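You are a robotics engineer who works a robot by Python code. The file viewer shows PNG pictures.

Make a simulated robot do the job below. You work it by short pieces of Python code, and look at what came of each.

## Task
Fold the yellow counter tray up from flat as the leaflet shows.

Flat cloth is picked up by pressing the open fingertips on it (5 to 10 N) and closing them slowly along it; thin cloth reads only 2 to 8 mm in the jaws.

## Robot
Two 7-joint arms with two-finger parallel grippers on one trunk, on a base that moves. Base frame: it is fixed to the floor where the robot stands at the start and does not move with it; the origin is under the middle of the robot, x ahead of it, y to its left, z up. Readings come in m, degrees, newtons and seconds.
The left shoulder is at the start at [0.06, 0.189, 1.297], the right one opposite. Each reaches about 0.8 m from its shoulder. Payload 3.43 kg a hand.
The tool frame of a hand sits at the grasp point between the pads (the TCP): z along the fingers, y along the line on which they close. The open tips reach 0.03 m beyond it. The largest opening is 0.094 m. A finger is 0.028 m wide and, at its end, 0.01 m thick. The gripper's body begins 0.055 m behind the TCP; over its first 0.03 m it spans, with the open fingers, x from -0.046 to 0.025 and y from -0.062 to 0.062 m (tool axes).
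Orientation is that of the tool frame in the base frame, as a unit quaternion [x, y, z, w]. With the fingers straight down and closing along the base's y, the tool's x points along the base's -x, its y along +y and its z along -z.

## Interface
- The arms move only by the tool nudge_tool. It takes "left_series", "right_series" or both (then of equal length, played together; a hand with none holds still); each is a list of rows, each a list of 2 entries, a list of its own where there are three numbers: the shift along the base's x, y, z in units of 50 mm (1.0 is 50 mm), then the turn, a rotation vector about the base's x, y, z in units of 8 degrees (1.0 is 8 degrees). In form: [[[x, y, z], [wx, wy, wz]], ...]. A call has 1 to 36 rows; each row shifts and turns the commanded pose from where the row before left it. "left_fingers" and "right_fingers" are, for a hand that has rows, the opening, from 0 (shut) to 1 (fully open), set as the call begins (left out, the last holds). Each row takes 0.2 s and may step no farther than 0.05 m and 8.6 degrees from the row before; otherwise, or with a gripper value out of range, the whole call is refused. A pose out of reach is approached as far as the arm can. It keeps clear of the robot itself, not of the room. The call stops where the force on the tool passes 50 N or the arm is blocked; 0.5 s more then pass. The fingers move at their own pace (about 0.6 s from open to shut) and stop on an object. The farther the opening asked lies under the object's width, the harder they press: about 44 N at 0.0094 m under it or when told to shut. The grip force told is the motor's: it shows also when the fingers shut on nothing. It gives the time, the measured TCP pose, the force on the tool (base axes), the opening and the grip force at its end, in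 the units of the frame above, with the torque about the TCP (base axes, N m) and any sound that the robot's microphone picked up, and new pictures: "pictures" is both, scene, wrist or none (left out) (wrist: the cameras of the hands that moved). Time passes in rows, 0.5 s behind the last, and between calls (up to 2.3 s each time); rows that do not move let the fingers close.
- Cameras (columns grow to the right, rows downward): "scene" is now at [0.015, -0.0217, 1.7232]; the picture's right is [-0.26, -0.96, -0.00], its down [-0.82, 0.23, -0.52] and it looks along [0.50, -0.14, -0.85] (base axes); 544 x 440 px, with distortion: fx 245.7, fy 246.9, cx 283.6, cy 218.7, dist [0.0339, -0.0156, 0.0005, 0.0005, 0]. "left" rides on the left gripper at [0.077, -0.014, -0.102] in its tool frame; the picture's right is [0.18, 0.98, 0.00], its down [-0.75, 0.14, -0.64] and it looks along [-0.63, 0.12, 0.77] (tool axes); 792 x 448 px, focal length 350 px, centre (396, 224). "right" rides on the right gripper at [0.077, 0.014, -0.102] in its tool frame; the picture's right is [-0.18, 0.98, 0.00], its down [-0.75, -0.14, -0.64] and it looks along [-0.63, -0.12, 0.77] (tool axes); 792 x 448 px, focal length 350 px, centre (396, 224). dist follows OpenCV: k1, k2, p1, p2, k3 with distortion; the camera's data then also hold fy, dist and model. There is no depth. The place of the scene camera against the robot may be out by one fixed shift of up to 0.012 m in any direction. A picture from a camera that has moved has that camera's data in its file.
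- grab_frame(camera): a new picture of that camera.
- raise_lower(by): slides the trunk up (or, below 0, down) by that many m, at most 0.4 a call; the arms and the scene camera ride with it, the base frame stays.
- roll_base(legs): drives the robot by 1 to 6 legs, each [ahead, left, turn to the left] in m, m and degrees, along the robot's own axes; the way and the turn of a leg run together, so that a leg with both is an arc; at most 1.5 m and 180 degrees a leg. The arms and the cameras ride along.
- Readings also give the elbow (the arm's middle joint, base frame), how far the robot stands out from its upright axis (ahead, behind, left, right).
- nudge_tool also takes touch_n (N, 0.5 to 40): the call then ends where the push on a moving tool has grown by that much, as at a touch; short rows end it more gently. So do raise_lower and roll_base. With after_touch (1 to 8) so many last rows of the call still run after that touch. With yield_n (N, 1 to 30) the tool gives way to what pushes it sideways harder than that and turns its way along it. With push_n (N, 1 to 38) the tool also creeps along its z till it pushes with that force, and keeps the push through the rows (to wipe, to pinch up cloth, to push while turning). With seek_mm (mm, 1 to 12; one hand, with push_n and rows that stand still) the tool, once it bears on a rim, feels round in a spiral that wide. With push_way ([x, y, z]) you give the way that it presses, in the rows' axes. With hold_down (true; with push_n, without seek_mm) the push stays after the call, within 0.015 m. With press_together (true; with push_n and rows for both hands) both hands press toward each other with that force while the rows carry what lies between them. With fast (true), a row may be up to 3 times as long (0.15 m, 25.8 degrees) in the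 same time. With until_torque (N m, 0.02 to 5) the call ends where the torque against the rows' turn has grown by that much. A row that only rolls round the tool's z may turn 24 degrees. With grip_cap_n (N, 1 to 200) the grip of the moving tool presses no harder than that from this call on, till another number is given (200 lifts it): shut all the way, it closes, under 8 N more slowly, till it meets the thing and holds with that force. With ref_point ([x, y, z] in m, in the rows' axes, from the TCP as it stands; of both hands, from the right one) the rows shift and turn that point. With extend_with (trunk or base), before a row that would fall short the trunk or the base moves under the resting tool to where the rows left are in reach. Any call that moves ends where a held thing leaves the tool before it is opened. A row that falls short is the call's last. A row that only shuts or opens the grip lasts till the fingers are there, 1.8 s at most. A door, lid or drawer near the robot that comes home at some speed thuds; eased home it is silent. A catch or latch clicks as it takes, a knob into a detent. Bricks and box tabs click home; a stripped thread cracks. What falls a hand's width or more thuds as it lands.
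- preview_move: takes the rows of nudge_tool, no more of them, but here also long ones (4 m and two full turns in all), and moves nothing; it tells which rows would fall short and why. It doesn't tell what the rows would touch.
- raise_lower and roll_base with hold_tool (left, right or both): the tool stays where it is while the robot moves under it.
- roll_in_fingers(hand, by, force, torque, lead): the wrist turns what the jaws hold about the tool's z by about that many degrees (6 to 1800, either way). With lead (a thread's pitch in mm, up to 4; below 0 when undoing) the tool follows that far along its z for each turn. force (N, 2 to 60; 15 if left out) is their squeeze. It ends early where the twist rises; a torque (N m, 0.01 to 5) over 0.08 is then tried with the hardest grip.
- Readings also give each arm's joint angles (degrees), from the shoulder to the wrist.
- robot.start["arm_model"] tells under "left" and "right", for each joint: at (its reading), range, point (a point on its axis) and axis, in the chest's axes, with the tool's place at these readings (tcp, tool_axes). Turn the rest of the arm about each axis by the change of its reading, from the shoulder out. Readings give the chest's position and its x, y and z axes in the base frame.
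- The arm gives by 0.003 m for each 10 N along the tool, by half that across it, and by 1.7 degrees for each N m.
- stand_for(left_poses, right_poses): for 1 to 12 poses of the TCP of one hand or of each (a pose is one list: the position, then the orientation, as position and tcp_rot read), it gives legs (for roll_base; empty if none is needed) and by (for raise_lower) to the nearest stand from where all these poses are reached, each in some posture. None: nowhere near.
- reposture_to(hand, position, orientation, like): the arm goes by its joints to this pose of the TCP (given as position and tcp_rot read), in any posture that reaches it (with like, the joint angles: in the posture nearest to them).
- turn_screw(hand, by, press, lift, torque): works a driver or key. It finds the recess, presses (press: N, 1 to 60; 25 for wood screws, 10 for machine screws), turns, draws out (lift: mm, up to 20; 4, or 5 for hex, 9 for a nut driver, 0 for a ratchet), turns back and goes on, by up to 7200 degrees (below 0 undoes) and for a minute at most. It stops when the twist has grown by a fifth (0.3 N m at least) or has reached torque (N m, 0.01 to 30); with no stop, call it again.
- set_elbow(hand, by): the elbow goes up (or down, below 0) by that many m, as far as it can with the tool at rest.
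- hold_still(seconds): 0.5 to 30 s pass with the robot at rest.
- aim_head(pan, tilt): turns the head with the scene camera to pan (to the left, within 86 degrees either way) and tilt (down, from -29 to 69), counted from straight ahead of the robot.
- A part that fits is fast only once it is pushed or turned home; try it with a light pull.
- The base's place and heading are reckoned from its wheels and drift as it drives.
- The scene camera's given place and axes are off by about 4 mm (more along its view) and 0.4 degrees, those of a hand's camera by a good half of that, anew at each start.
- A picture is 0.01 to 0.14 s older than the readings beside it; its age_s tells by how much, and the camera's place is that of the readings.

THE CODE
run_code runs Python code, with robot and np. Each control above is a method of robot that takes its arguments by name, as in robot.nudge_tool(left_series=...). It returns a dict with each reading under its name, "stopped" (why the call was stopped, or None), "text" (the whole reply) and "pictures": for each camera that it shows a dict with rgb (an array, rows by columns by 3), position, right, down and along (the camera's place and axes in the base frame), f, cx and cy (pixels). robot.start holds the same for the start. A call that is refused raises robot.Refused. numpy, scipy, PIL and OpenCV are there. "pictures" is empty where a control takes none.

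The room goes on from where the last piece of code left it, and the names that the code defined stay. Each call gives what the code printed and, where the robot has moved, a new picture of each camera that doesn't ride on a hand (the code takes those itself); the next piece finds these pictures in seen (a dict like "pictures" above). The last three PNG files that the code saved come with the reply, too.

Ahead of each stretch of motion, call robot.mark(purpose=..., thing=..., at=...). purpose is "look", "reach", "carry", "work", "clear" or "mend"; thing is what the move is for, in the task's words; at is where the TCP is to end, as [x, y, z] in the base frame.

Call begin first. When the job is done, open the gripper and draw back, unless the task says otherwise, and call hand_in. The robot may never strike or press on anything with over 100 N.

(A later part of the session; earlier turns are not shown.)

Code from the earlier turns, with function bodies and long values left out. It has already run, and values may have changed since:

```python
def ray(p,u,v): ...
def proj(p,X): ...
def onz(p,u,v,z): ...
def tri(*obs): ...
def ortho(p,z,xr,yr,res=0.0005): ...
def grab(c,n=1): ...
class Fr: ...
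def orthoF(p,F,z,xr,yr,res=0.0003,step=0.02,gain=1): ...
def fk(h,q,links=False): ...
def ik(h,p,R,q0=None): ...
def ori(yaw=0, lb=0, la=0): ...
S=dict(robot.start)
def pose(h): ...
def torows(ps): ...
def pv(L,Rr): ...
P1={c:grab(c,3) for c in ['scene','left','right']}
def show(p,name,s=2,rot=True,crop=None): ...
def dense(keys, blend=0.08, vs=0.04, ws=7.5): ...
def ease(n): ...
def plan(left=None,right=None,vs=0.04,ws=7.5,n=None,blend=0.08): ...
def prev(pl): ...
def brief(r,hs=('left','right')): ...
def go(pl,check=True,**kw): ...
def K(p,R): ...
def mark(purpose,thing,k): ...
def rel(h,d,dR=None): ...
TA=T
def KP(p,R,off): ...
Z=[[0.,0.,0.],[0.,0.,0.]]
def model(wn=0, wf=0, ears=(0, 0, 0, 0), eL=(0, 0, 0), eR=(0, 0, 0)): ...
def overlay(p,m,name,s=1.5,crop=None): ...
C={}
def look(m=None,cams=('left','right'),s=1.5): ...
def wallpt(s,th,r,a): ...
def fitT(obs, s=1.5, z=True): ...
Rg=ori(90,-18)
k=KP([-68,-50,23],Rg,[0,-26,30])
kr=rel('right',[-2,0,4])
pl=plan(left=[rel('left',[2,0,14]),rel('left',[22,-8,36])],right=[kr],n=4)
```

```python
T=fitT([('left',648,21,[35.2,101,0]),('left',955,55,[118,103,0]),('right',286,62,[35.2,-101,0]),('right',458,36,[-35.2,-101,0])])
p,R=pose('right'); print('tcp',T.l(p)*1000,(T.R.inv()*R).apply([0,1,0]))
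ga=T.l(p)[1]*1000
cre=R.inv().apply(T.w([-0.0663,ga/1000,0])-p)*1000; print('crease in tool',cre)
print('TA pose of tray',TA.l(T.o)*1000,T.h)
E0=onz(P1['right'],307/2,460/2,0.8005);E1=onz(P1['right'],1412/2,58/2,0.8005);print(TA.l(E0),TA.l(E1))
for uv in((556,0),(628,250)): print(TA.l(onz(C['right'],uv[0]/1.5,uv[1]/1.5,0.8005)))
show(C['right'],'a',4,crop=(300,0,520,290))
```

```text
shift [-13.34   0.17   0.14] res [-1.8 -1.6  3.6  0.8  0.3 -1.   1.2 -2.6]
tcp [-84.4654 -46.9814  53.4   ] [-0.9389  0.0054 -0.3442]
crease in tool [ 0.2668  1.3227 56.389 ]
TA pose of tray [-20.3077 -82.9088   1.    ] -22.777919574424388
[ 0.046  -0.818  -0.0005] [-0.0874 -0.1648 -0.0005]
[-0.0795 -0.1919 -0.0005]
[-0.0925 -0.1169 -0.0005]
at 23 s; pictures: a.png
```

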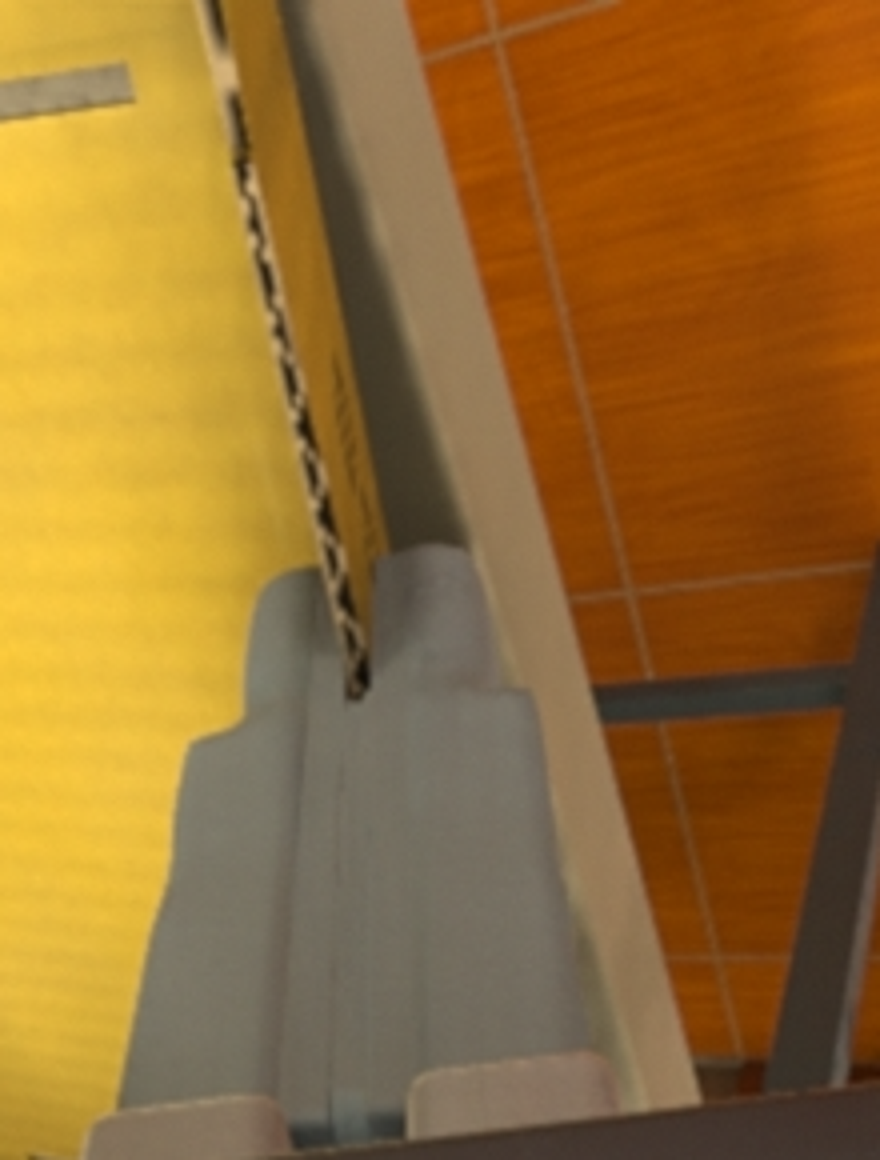

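```python
def setcmd(h,k): S[h+'_position']=k[0]; S[h+'_tcp_rot']=k[1].as_quat()
setcmd('right',K([-89,-48.5,47.4],ori(90,-18.2)))
CRE=[0,1.0,56]
k1=KP([-67,-48,2],ori(90,-17),CRE)
Tprev=T; T=Fr(TA.w([-0.0523,-0.148,0.001]),-15.4)
kr=KP([-66.3,-47,1.0],ori(90,5),CRE)
Rf=ori(-90,20); 
kl=KP([138,68,30],Rf,[0,33,30])
pl=plan(left=[kl],right=[k1,kr],vs=0.014,ws=5,blend=0.02)
print(len(pl['left_series']))
mark('carry','yellow counter tray',kr)
r=go(pl)
look(model(95),('left','right','scene'))
```

```text
7
t 24.6 stopped: None
  left tcp [118.6  68.3  69.1] z [-0.343 -0.002 -0.939] y [ 0.939  0.003 -0.343] F [0.8 0.4 0.2] M [-0.   -0.03  0.01] w 0.0658 0.1 q [-10.  75.  26.  43.   9.  54. -75.]
  right tcp [-60.  -48.5  57.9] z [-0.08   0.003 -0.997] y [-0.997  0.001  0.08 ] F [ 1.4 -0.   2.7] M [ 0.29 -0.11 -0.06] w 0.0008 42.9 q [ -26.   52.   46.   84.   32.    3. -106.]
  > left joints allow a turn about the tool's z of: [90.0, -240.0]
  > right joints allow a turn about the tool's z of: [360.0, -90.0]
at 25 s; pictures: scene, left.png, right.png, scene.png
```

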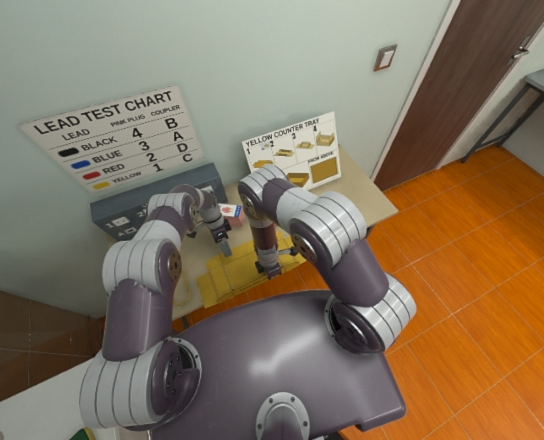

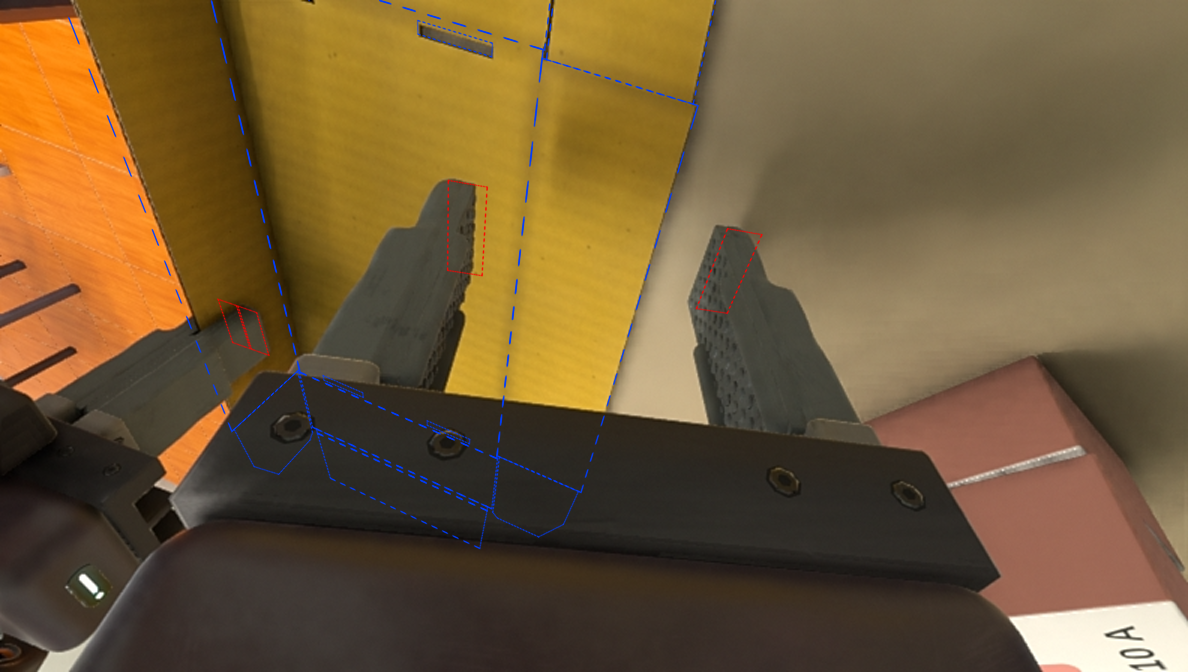

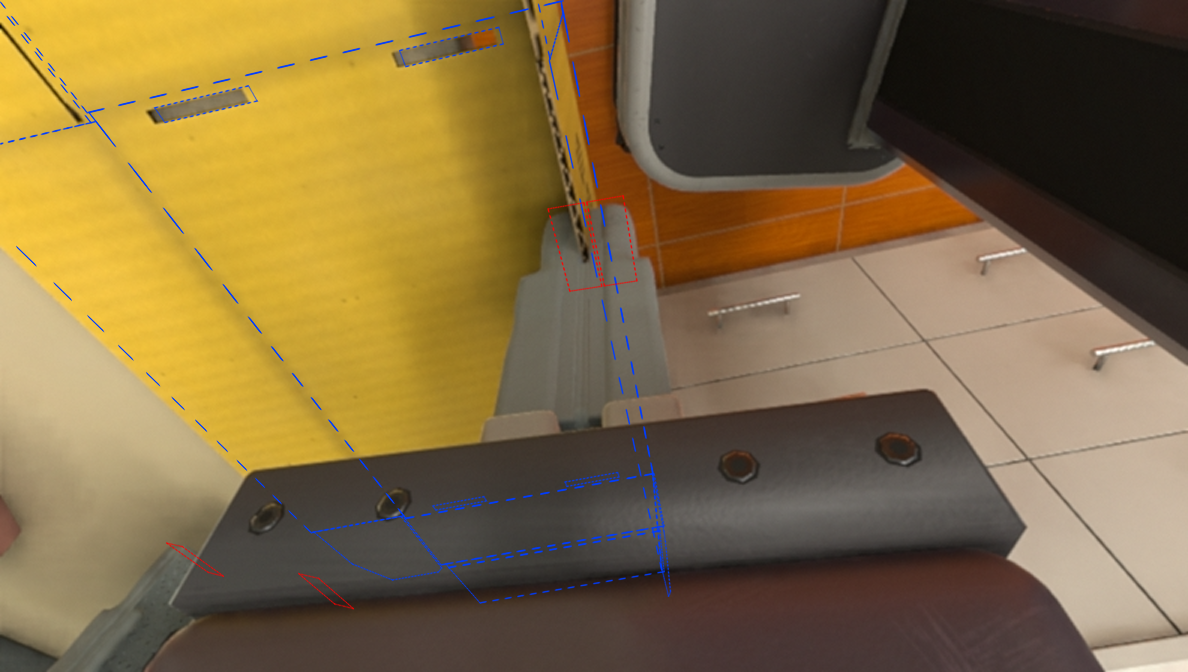

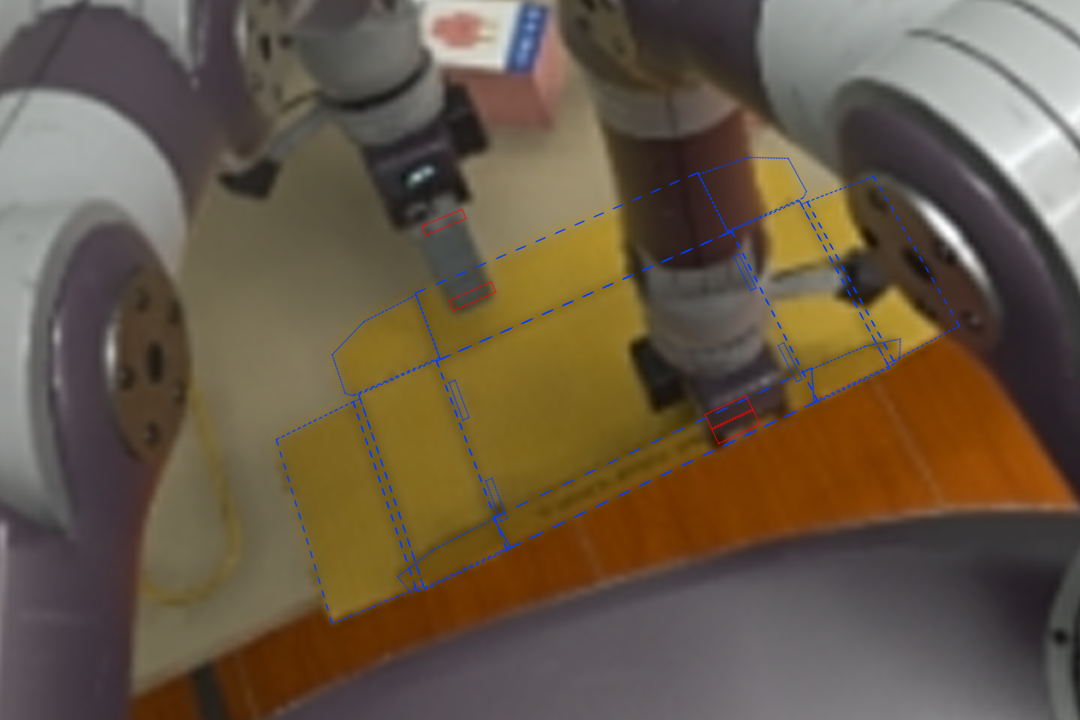

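```python
Rf=ori(-90,18)
kl=KP([127,68,2.5],Rf,[0,33,30]); kr=rel('right',[0,0,-4.0])
mark('reach','far long wall of the yellow counter tray',kl)
r=go(plan(left=[kl],right=[kr],n=4))
look(model(95),('left','right'))
```

```text
t 26.0 stopped: None
  left tcp [103.6  67.6  39.9] z [-0.313  0.004 -0.95 ] y [ 0.95  -0.005 -0.313] F [-0.   0.5  0. ] M [ 0.01  0.   -0.04] w 0.0658 0.0 q [-11.  78.  23.  50.   9.  47. -76.]
  right tcp [-59.1 -48.3  53.9] z [-0.082  0.008 -0.997] y [-0.997  0.003  0.082] F [0.2 0.3 3.4] M [ 0.39 -0.06 -0.01] w 0.0008 42.8 q [ -26.   52.   46.   84.   32.    3. -106.]
  > left joints allow a turn about the tool's z of: [90.0, -240.0]
  > right joints allow a turn about the tool's z of: [360.0, -90.0]
at 26 s; pictures: scene, left.png, right.png
```

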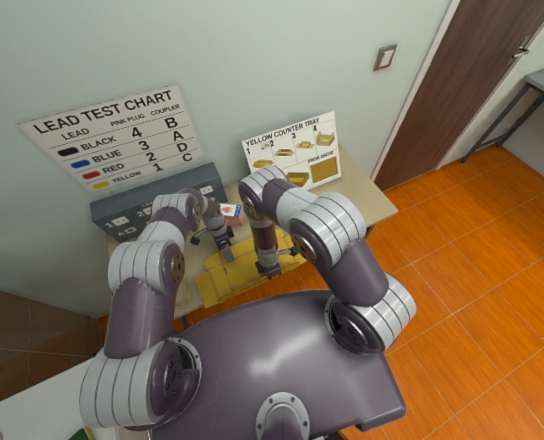

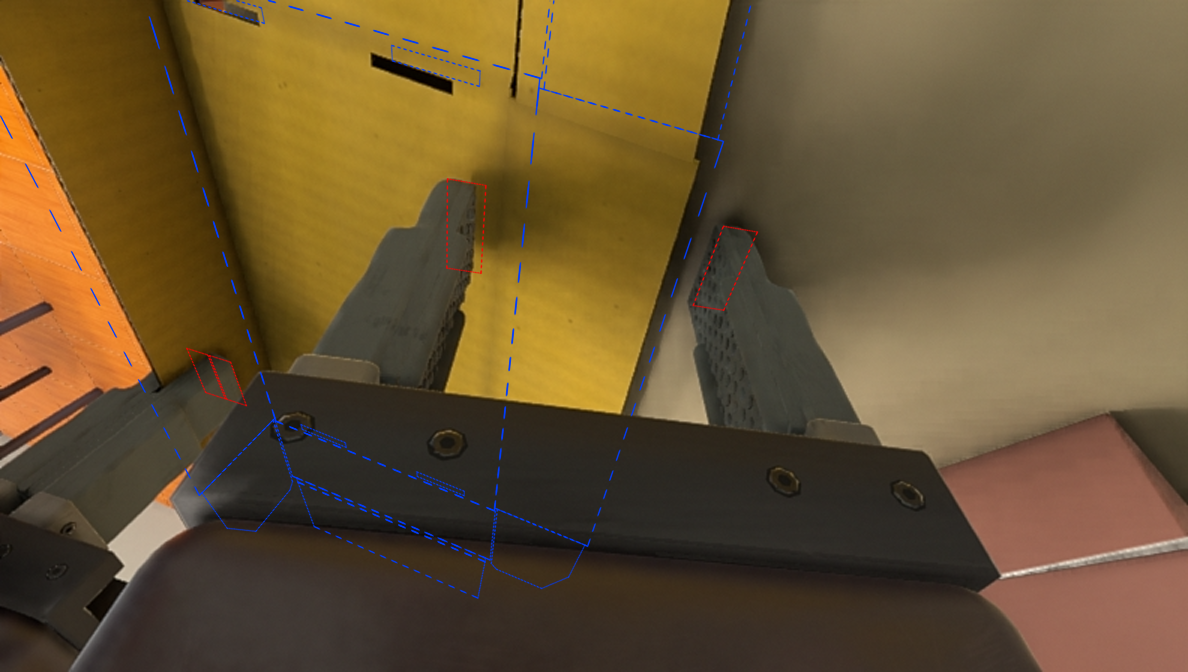

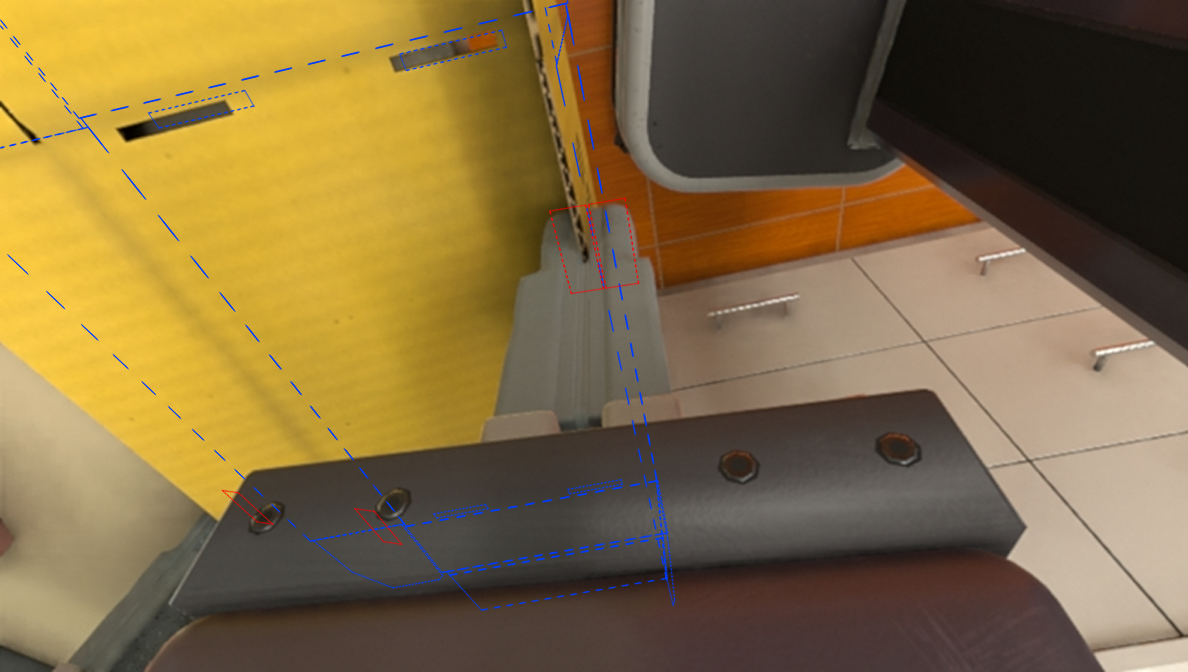

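```python
def onplane(c,u,v,ax,val,s=1.5):
    o,d=ray(C[c],u/s,v/s); o=T.l(o)*1000; d=T.R.inv().apply(d); return (o+d*(val-o[ax])/d[ax]).round(1)
def tp(h,off): p,R=pose(h); return (T.l(p+R.apply(np.array(off,float)/1000))*1000).round(1)
print(onplane('left',699,160,1,103),onplane('left',699,160,0,119),onplane('left',412,74,1,101),onplane('left',412,74,0,36.5),onplane('right',174,121,1,-101),onplane('right',174,121,0,36.5),onplane('right',100,424,0,119))
print(tp('left',[0,33,30]),tp('left',[0,-33,30]),tp('right',CRE))
```

```text
[114.4 103.   18.8] [119.  130.7 101.7] [ 35.6 101.   11.9] [ 36.5 101.5  13.3] [  39.2 -101.     7. ] [  36.5 -101.6   10.8] [119.  -19.1  21.8]
[125.5  67.5   1.1] [62.8 67.9 21.7] [-64.7 -47.8  -1.8]
at 26 s; pictures: none, as the robot has not moved
```

```python
T=Fr(T.w([0.0012,-0.0005,0]),T.h)
ks=[KP(wallpt(1,23,55,68),Rf,[0,33,30-18]),KP(wallpt(1,24,51.8,68),Rf,[0,33,30-17.5])]
for th,d in((29,17),(38,16),(49,15),(60,14)): ks.append(KP(wallpt(1,th,51.5,68),Rf,[0,33,30-d]))
kr=[rel('right',[0,0,z]) for z in(0,0,1.5,2.6,2.6,2.6)]
mark('work','far long wall of the yellow counter tray',ks[-1])
r=go({'left_series':torows([pose('left')]+ks),'right_series':torows([pose('right')]+kr)},touch_n=12)
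look(model(95,60),('left','right'))
```

```text
t 28.5 stopped: None
  left tcp [67.3 67.3 72.7] z [-0.297 -0.006 -0.955] y [ 0.955  0.004 -0.297] F [6.5 1.6 1.2] M [ 0.03 -0.14  0.11] w 0.0664 2.6 q [-13.  64.  31.  63.  12.  38. -76.]
  right tcp [-67.6 -47.8  53.7] z [-0.098 -0.004 -0.995] y [-0.995 -0.012  0.098] F [-5.8 -1.7 -1.6] M [-0.18  0.22  0.41] w 0.0008 43.0 q [ -26.   53.   43.   87.   31.    3. -106.]
  > left joints allow a turn about the tool's z of: [90.0, -250.0]
  > right joints allow a turn about the tool's z of: [360.0, -90.0]
at 29 s; pictures: scene, left.png, right.png
```

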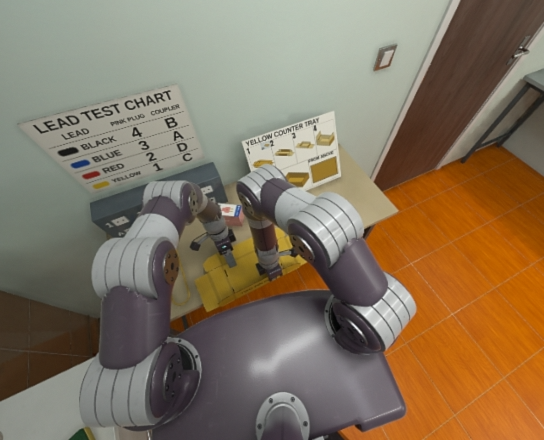

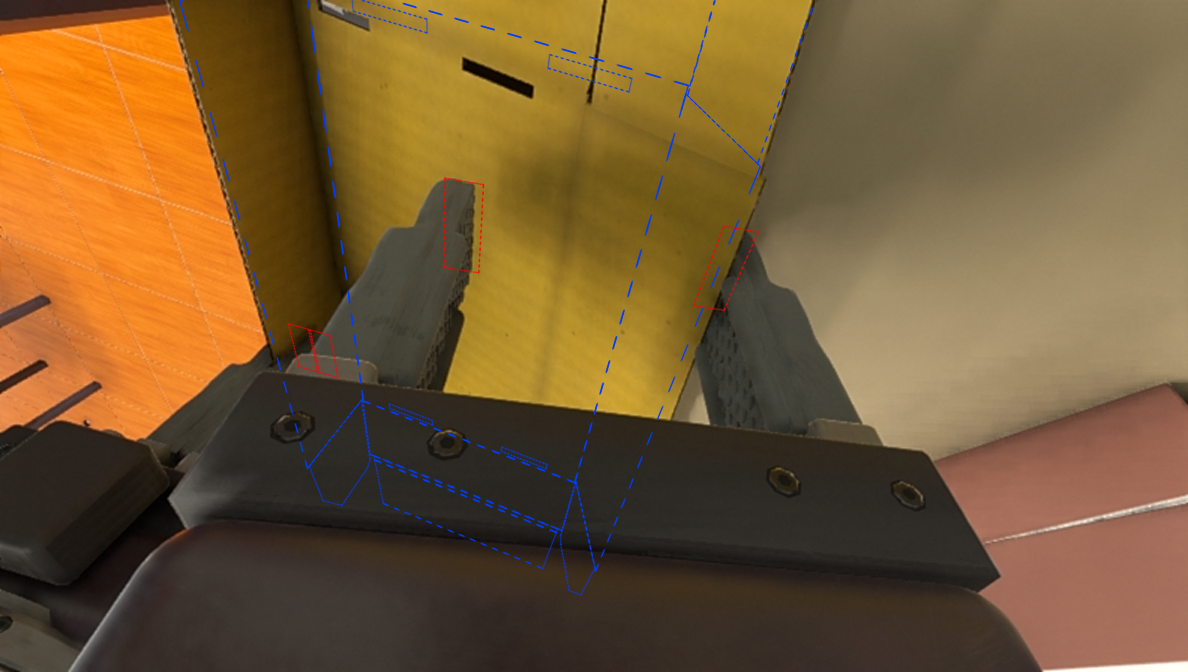

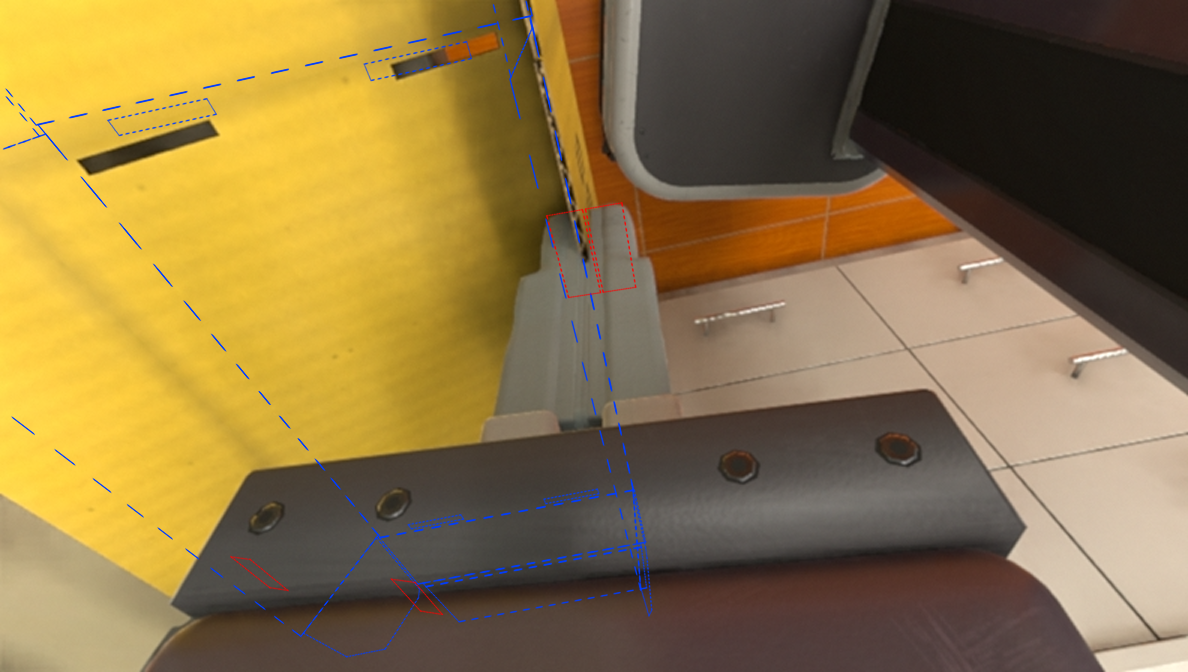

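```python
print('edge',onplane('left',766,180,1,103),tp('left',[0,33,30]),tp('left',[0,33,10]))
setcmd('left',ks[-1]); setcmd('right',kr[-1])
def arcN(t,r,a): return [-66+r*np.cos(np.radians(t)),a,0.5+r*np.sin(np.radians(t))]
seq=[(19,174,18,4),(25,179,19,1),(32,180.5,21,-3),(40,181.5,23,-7),(47,182,25,-11),(52.5,182.5,26,-14),(55,183,26,-15)]
ks=[KP(arcN(t,rr,68),ori(-90,l),[0,33,30-18]) for t,rr,l,_ in seq]
kr=[KP([-66,-47.5,0.8],ori(90,l),CRE) for *_,l in seq]
pl={'left_series':torows([pose('left')]+ks),'right_series':torows([pose('right')]+kr)}
mark('work','long walls of the yellow counter tray',ks[-1])
r=go(pl)
look(None,('left','right','scene'))
```

```text
edge [ 93.9 103.   52.4] [89.9 67.3 34.3] [95.8 67.4 53.3]
t 30.4 stopped: None
  left tcp [ 15.4  67.8 176.7] z [-0.435  0.001 -0.9  ] y [ 0.9   -0.002 -0.435] F [-0.1  0.1 -1. ] M [-0.01  0.06 -0.01] w 0.0657 0.5 q [-14.  44.  35.  78.  14.  47. -77.]
  right tcp [-81.4 -48.   53.8] z [ 0.253 -0.005 -0.968] y [-0.968 -0.002 -0.253] F [-0.4  0.3 -0.2] M [ 0.08 -0.06  0.01] w 0.0008 43.7 q [-33.  26.  94.  61.  22. -15. -90.]
  > left joints allow a turn about the tool's z of: [90.0, -250.0]
  > right joints allow a turn about the tool's z of: [260.0, -90.0]
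at 30 s; pictures: scene, left.png, right.png, scene.png
```

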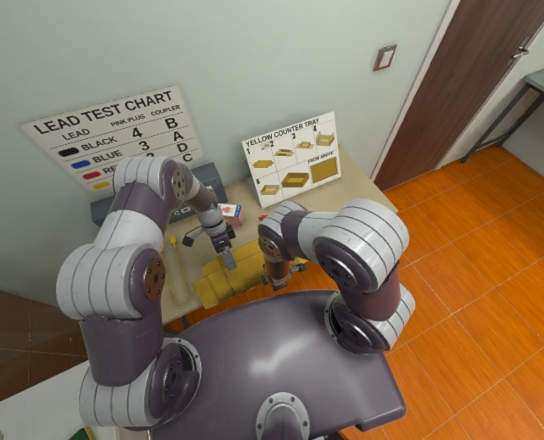

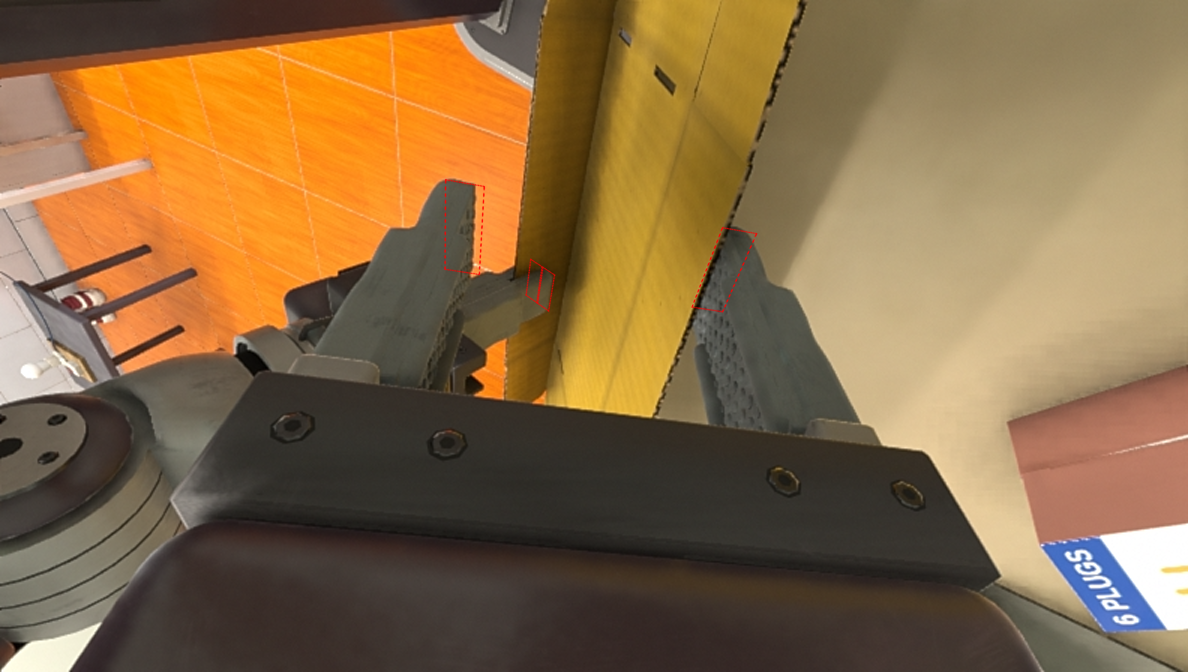

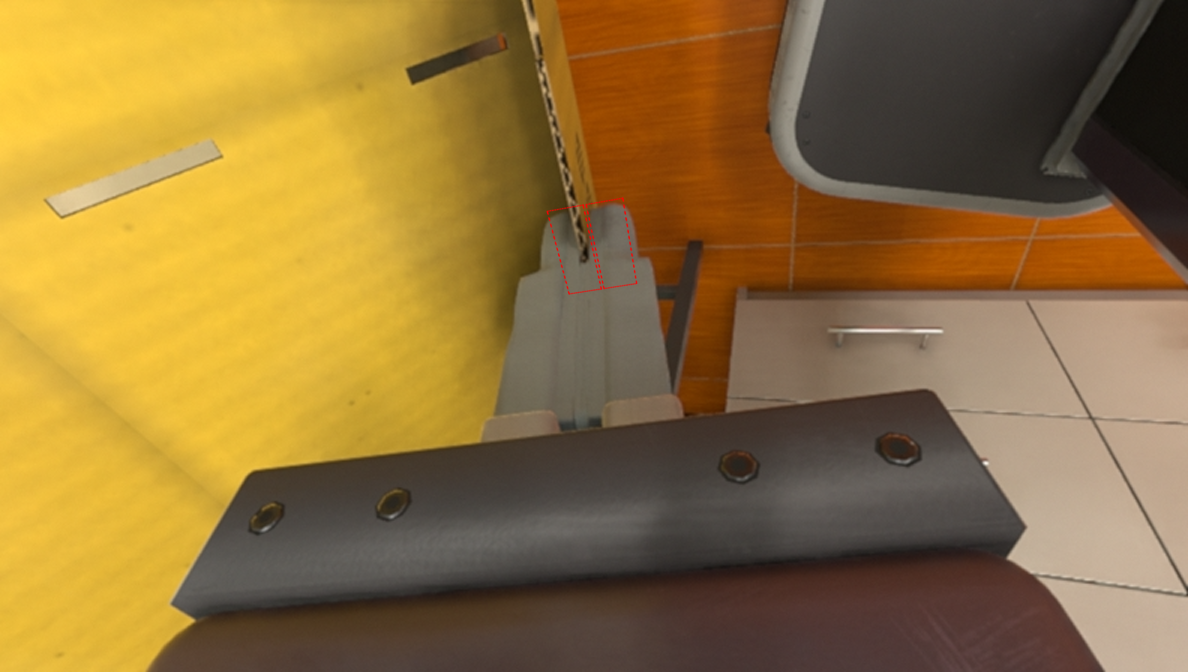

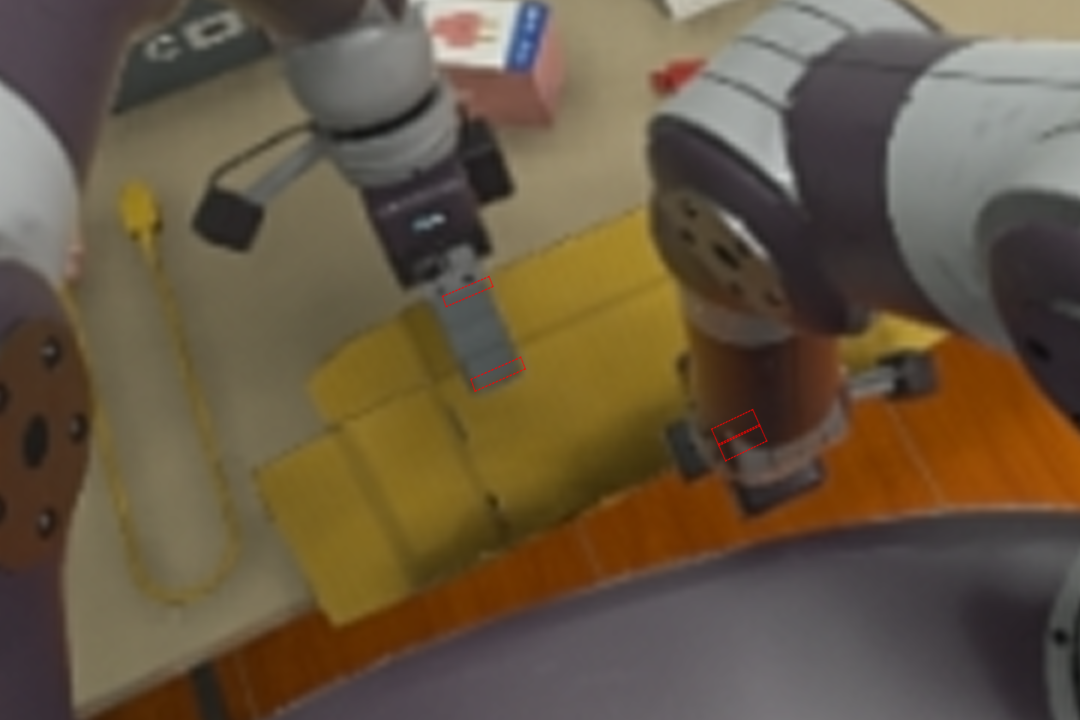

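```python
print(tp('right',CRE),tp('left',[0,33,12]))
k=KP([37.5,68,150],ori(-90,26),[0,0,30-20.5])
mark('reach','far long wall of the yellow counter tray',k)
pl=plan(left=[k],n=3)
r=go(pl,left_fingers=0.0)
look(None,('left',))
show(C['left'],'a',4,crop=(290,0,510,290))
n=tp('right',CRE)
for d in(18,20,22): 
    f=tp('left',[0,0,30-d+51.3]); print(d,n,f,np.hypot(*(f-n)[[0,2]]))
```

```text
[-68.2 -48.3  -0.6] [ 39.9  67.8 151.5]
t 31.4 stopped: None
  left tcp [ 39.8  67.9 156.8] z [-0.438 -0.002 -0.899] y [ 0.899 -0.002 -0.438] F [1.4 1.2 2.6] M [-0.12  0.1  -0.21] w 0.0006 42.7 q [-13.  52.  32.  71.  13.  50. -78.]
  right tcp [-82.3 -48.1  52.7] z [ 0.253 -0.011 -0.967] y [-0.967 -0.001 -0.253] F [-1.1 -1.7 -2.5] M [0.07 0.03 0.19] w 0.0008 43.1 q [-33.  26.  94.  60.  23. -16. -91.]
  > left joints allow a turn about the tool's z of: [90.0, -250.0]
18 [-69.1 -48.7  -1.7] [12.1 67.7 99.9] 130.06152390311286
20 [-69.1 -48.7  -1.7] [ 12.9  67.8 101.7] 131.9680264306472
22 [-69.1 -48.7  -1.7] [ 13.8  67.8 103.5] 133.93823203253058
at 31 s; pictures: scene, left.png, a.png
```

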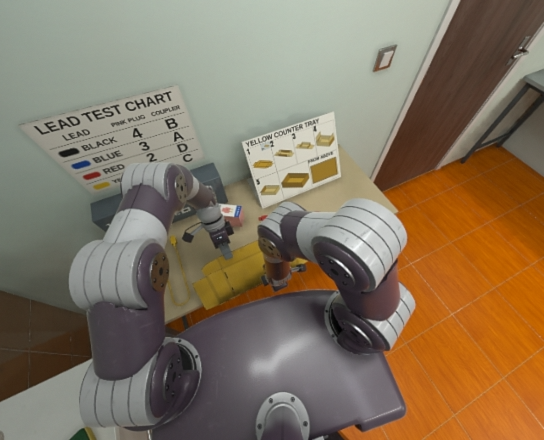

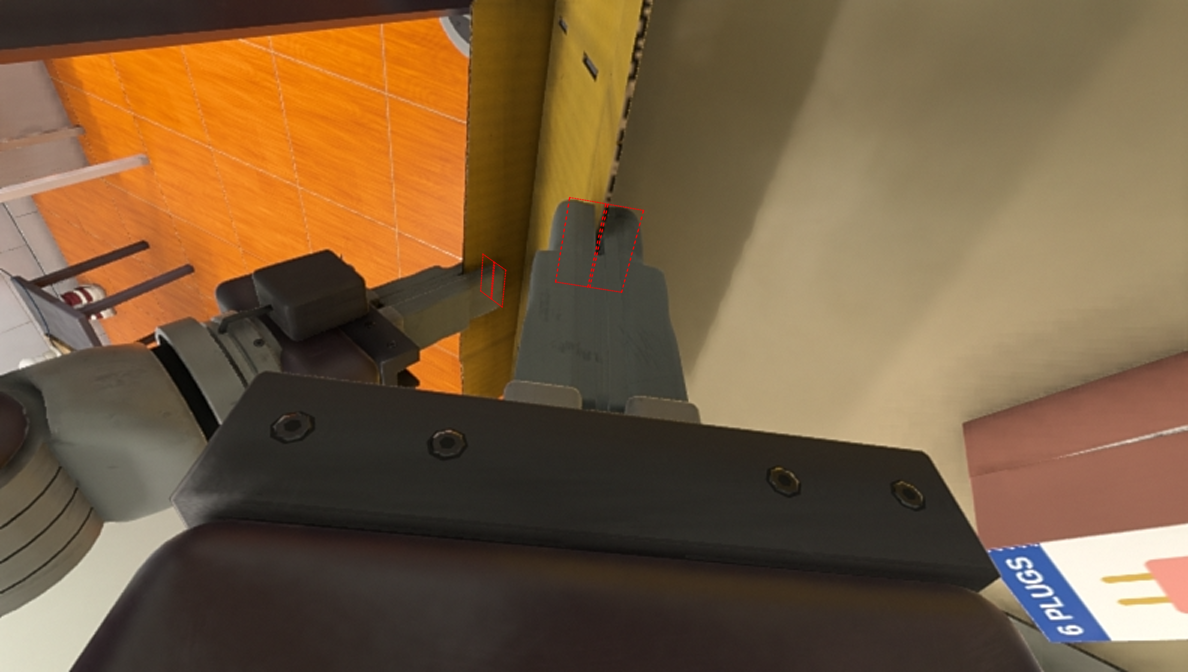

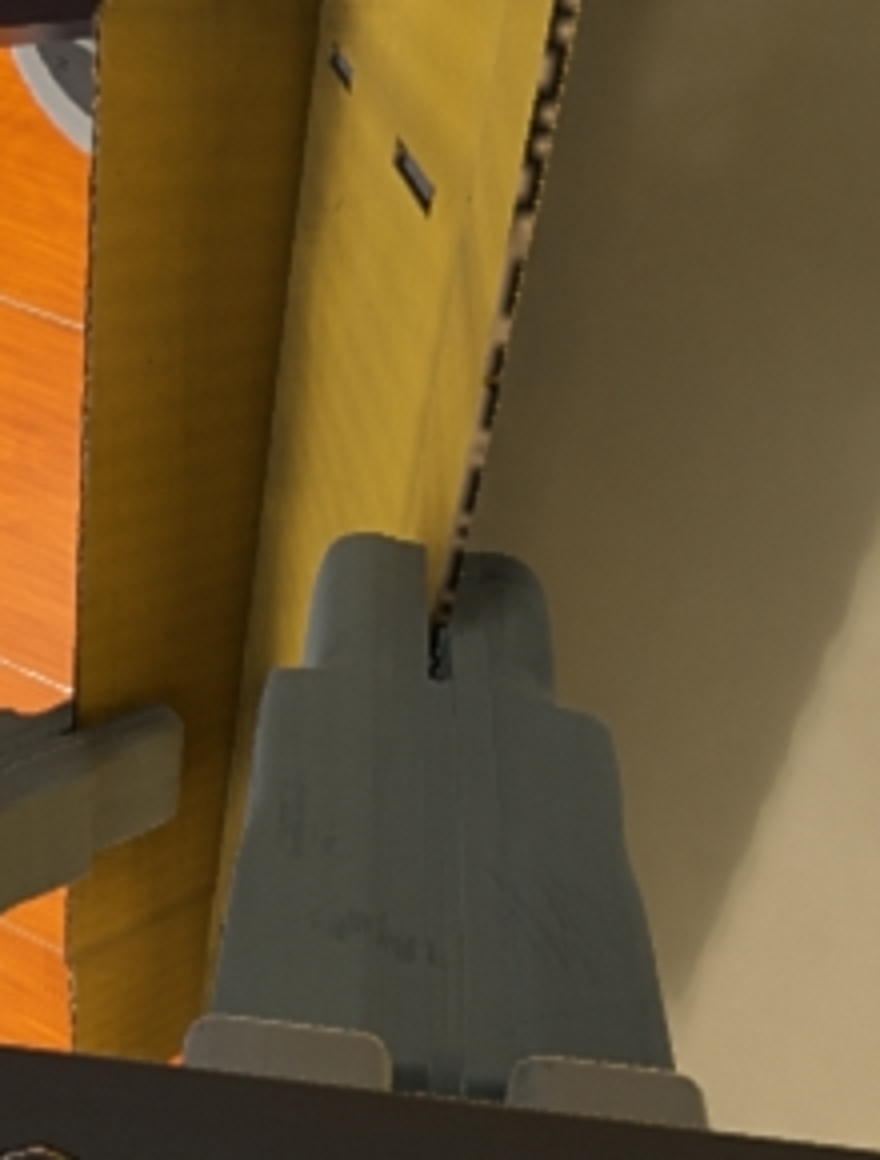

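```python
CRF=[0,-0.5,61.3]
T3=T; T4=Fr(TA.w([-0.0135,-0.148,0.001]),-19)
ks=[];kr=[]
us=ease(10)[1:]
for u in us:
    T=Fr(T3.o+(T4.o-T3.o)*u**1.3,T3.h+(T4.h-T3.h)*u)
    t=np.radians(51.3*(1-u)); n=np.array([-66.3-2.8*(1-u),-48.5,-1.7*(1-u)+1.5*u+7*np.sin(np.pi*u)**0.8])
    L=132.6
    f=n+[L*np.cos(t),116.4,L*np.sin(t)]
    kr.append(KP(n,ori(90,-14.7*(1-u)),CRE)); ks.append(KP(f,ori(-90,26*(1-u)),CRF))
T=T4
pl={'left_series':torows([pose('left')]+ks),'right_series':torows([pose('right')]+kr)}
mark('work','far long wall of the yellow counter tray',ks[-1])
r=go(pl)
print(tp('right',CRE),tp('left',CRF))
look(model(90,90),('left','right','scene'))
```

```text
t 34.0 stopped: None
  left tcp [67.6 67.  64.3] z [-0.    0.01 -1.  ] y [ 1.     0.006 -0.   ] F [-1.4 -2.7  0.9] M [0.24 0.16 0.  ] w 0.0006 43.3 q [-16.  61.  37.  61.  -1.  21. -66.]
  right tcp [-65.2 -47.3  57.5] z [ 0.001  0.004 -1.   ] y [-1.     0.001 -0.001] F [-0.1  1.6  1.7] M [ 0.06 -0.03  0.28] w 0.0008 43.2 q [ -25.   52.   44.   82.   30.    0. -102.]
  > left joints allow a turn about the tool's z of: [100.0, -240.0]
  > right joints allow a turn about the tool's z of: [360.0, -260.0]
[-66.1 -47.    1.5] [67.  67.6  3. ]
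at 34 s; pictures: scene, left.png, right.png, scene.png
```

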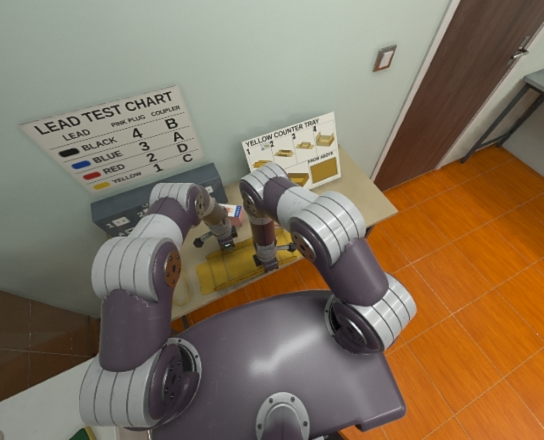

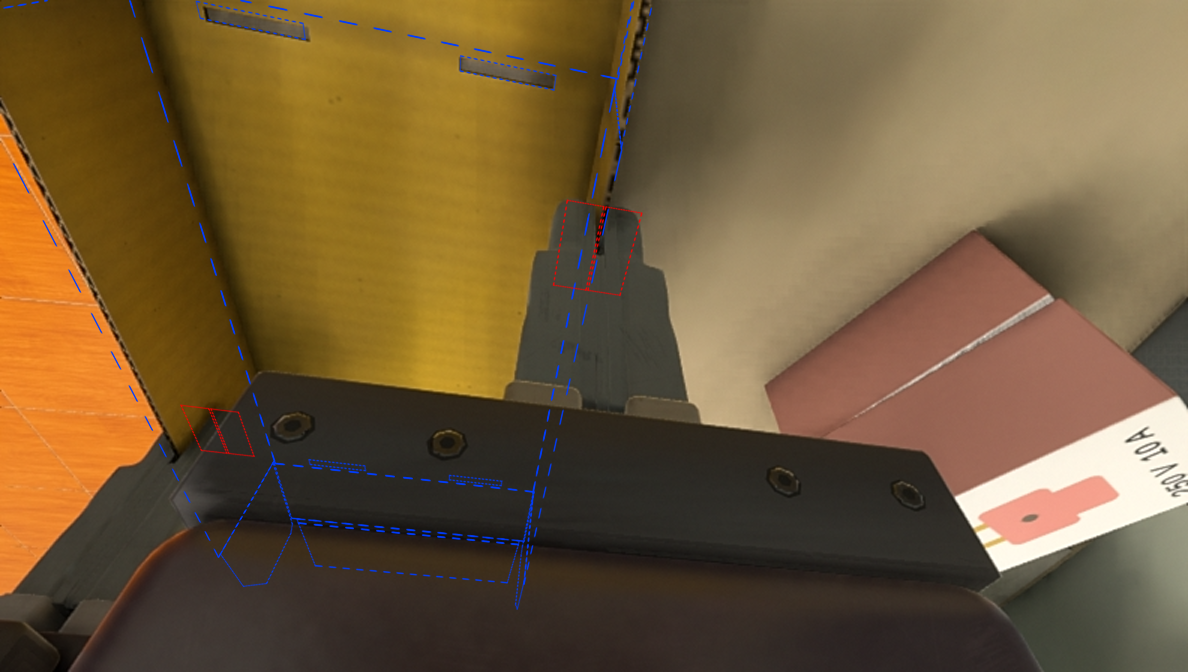

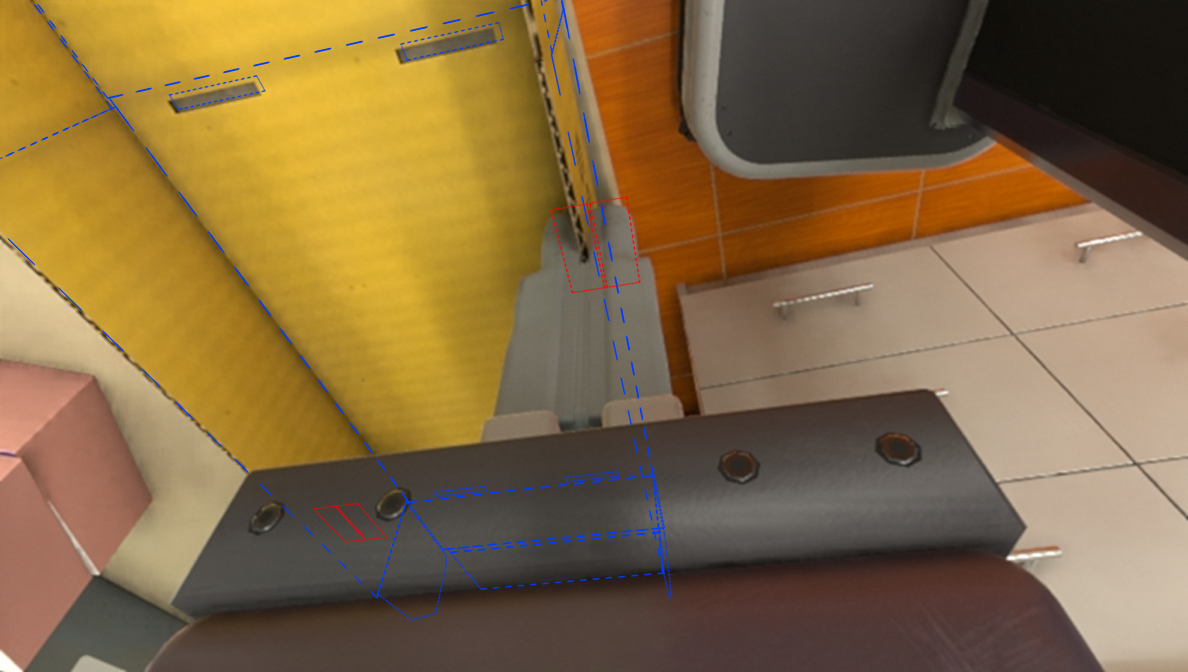

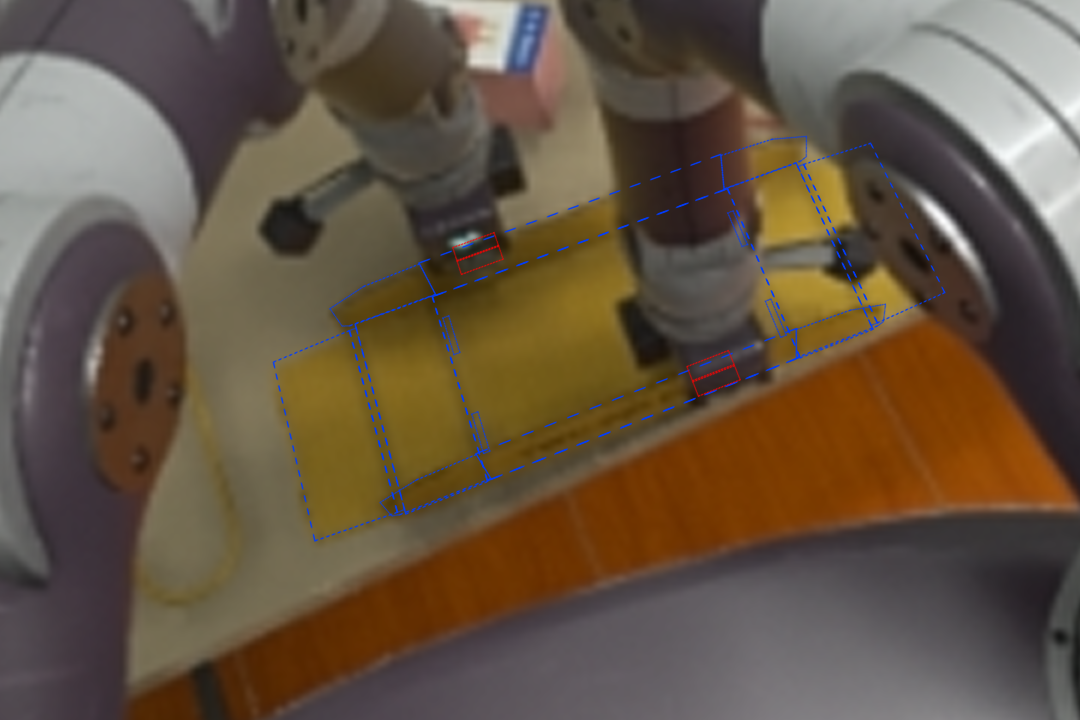

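```python
k=rel('right',[0,0,5]); mark('clear','near long wall of the yellow counter tray',k)
pl={'right_series':[Z]+plan(right=[k],n=1)['right_series']}
r=go(pl,right_fingers=0.55)
look(model(90,90),('left','right'))
```

```text
t 35.9 stopped: None
  left tcp [67.8 67.2 64.6] z [-0.001  0.008 -1.   ] y [ 1.     0.001 -0.001] F [0.3 0.2 1.1] M [ 0.07  0.1  -0.03] w 0.0006 42.8 q [-16.  61.  37.  62.  -1.  21. -66.]
  right tcp [-65.1 -47.9  64.5] z [ 0.003  0.    -1.   ] y [-1.     0.004 -0.003] F [ 0.3  0.5 -0.6] M [-0.02  0.   -0.03] w 0.0519 0.1 q [ -25.   52.   44.   84.   30.    0. -102.]
  > right joints allow a turn about the tool's z of: [360.0, -260.0]
at 36 s; pictures: scene, left.png, right.png
```

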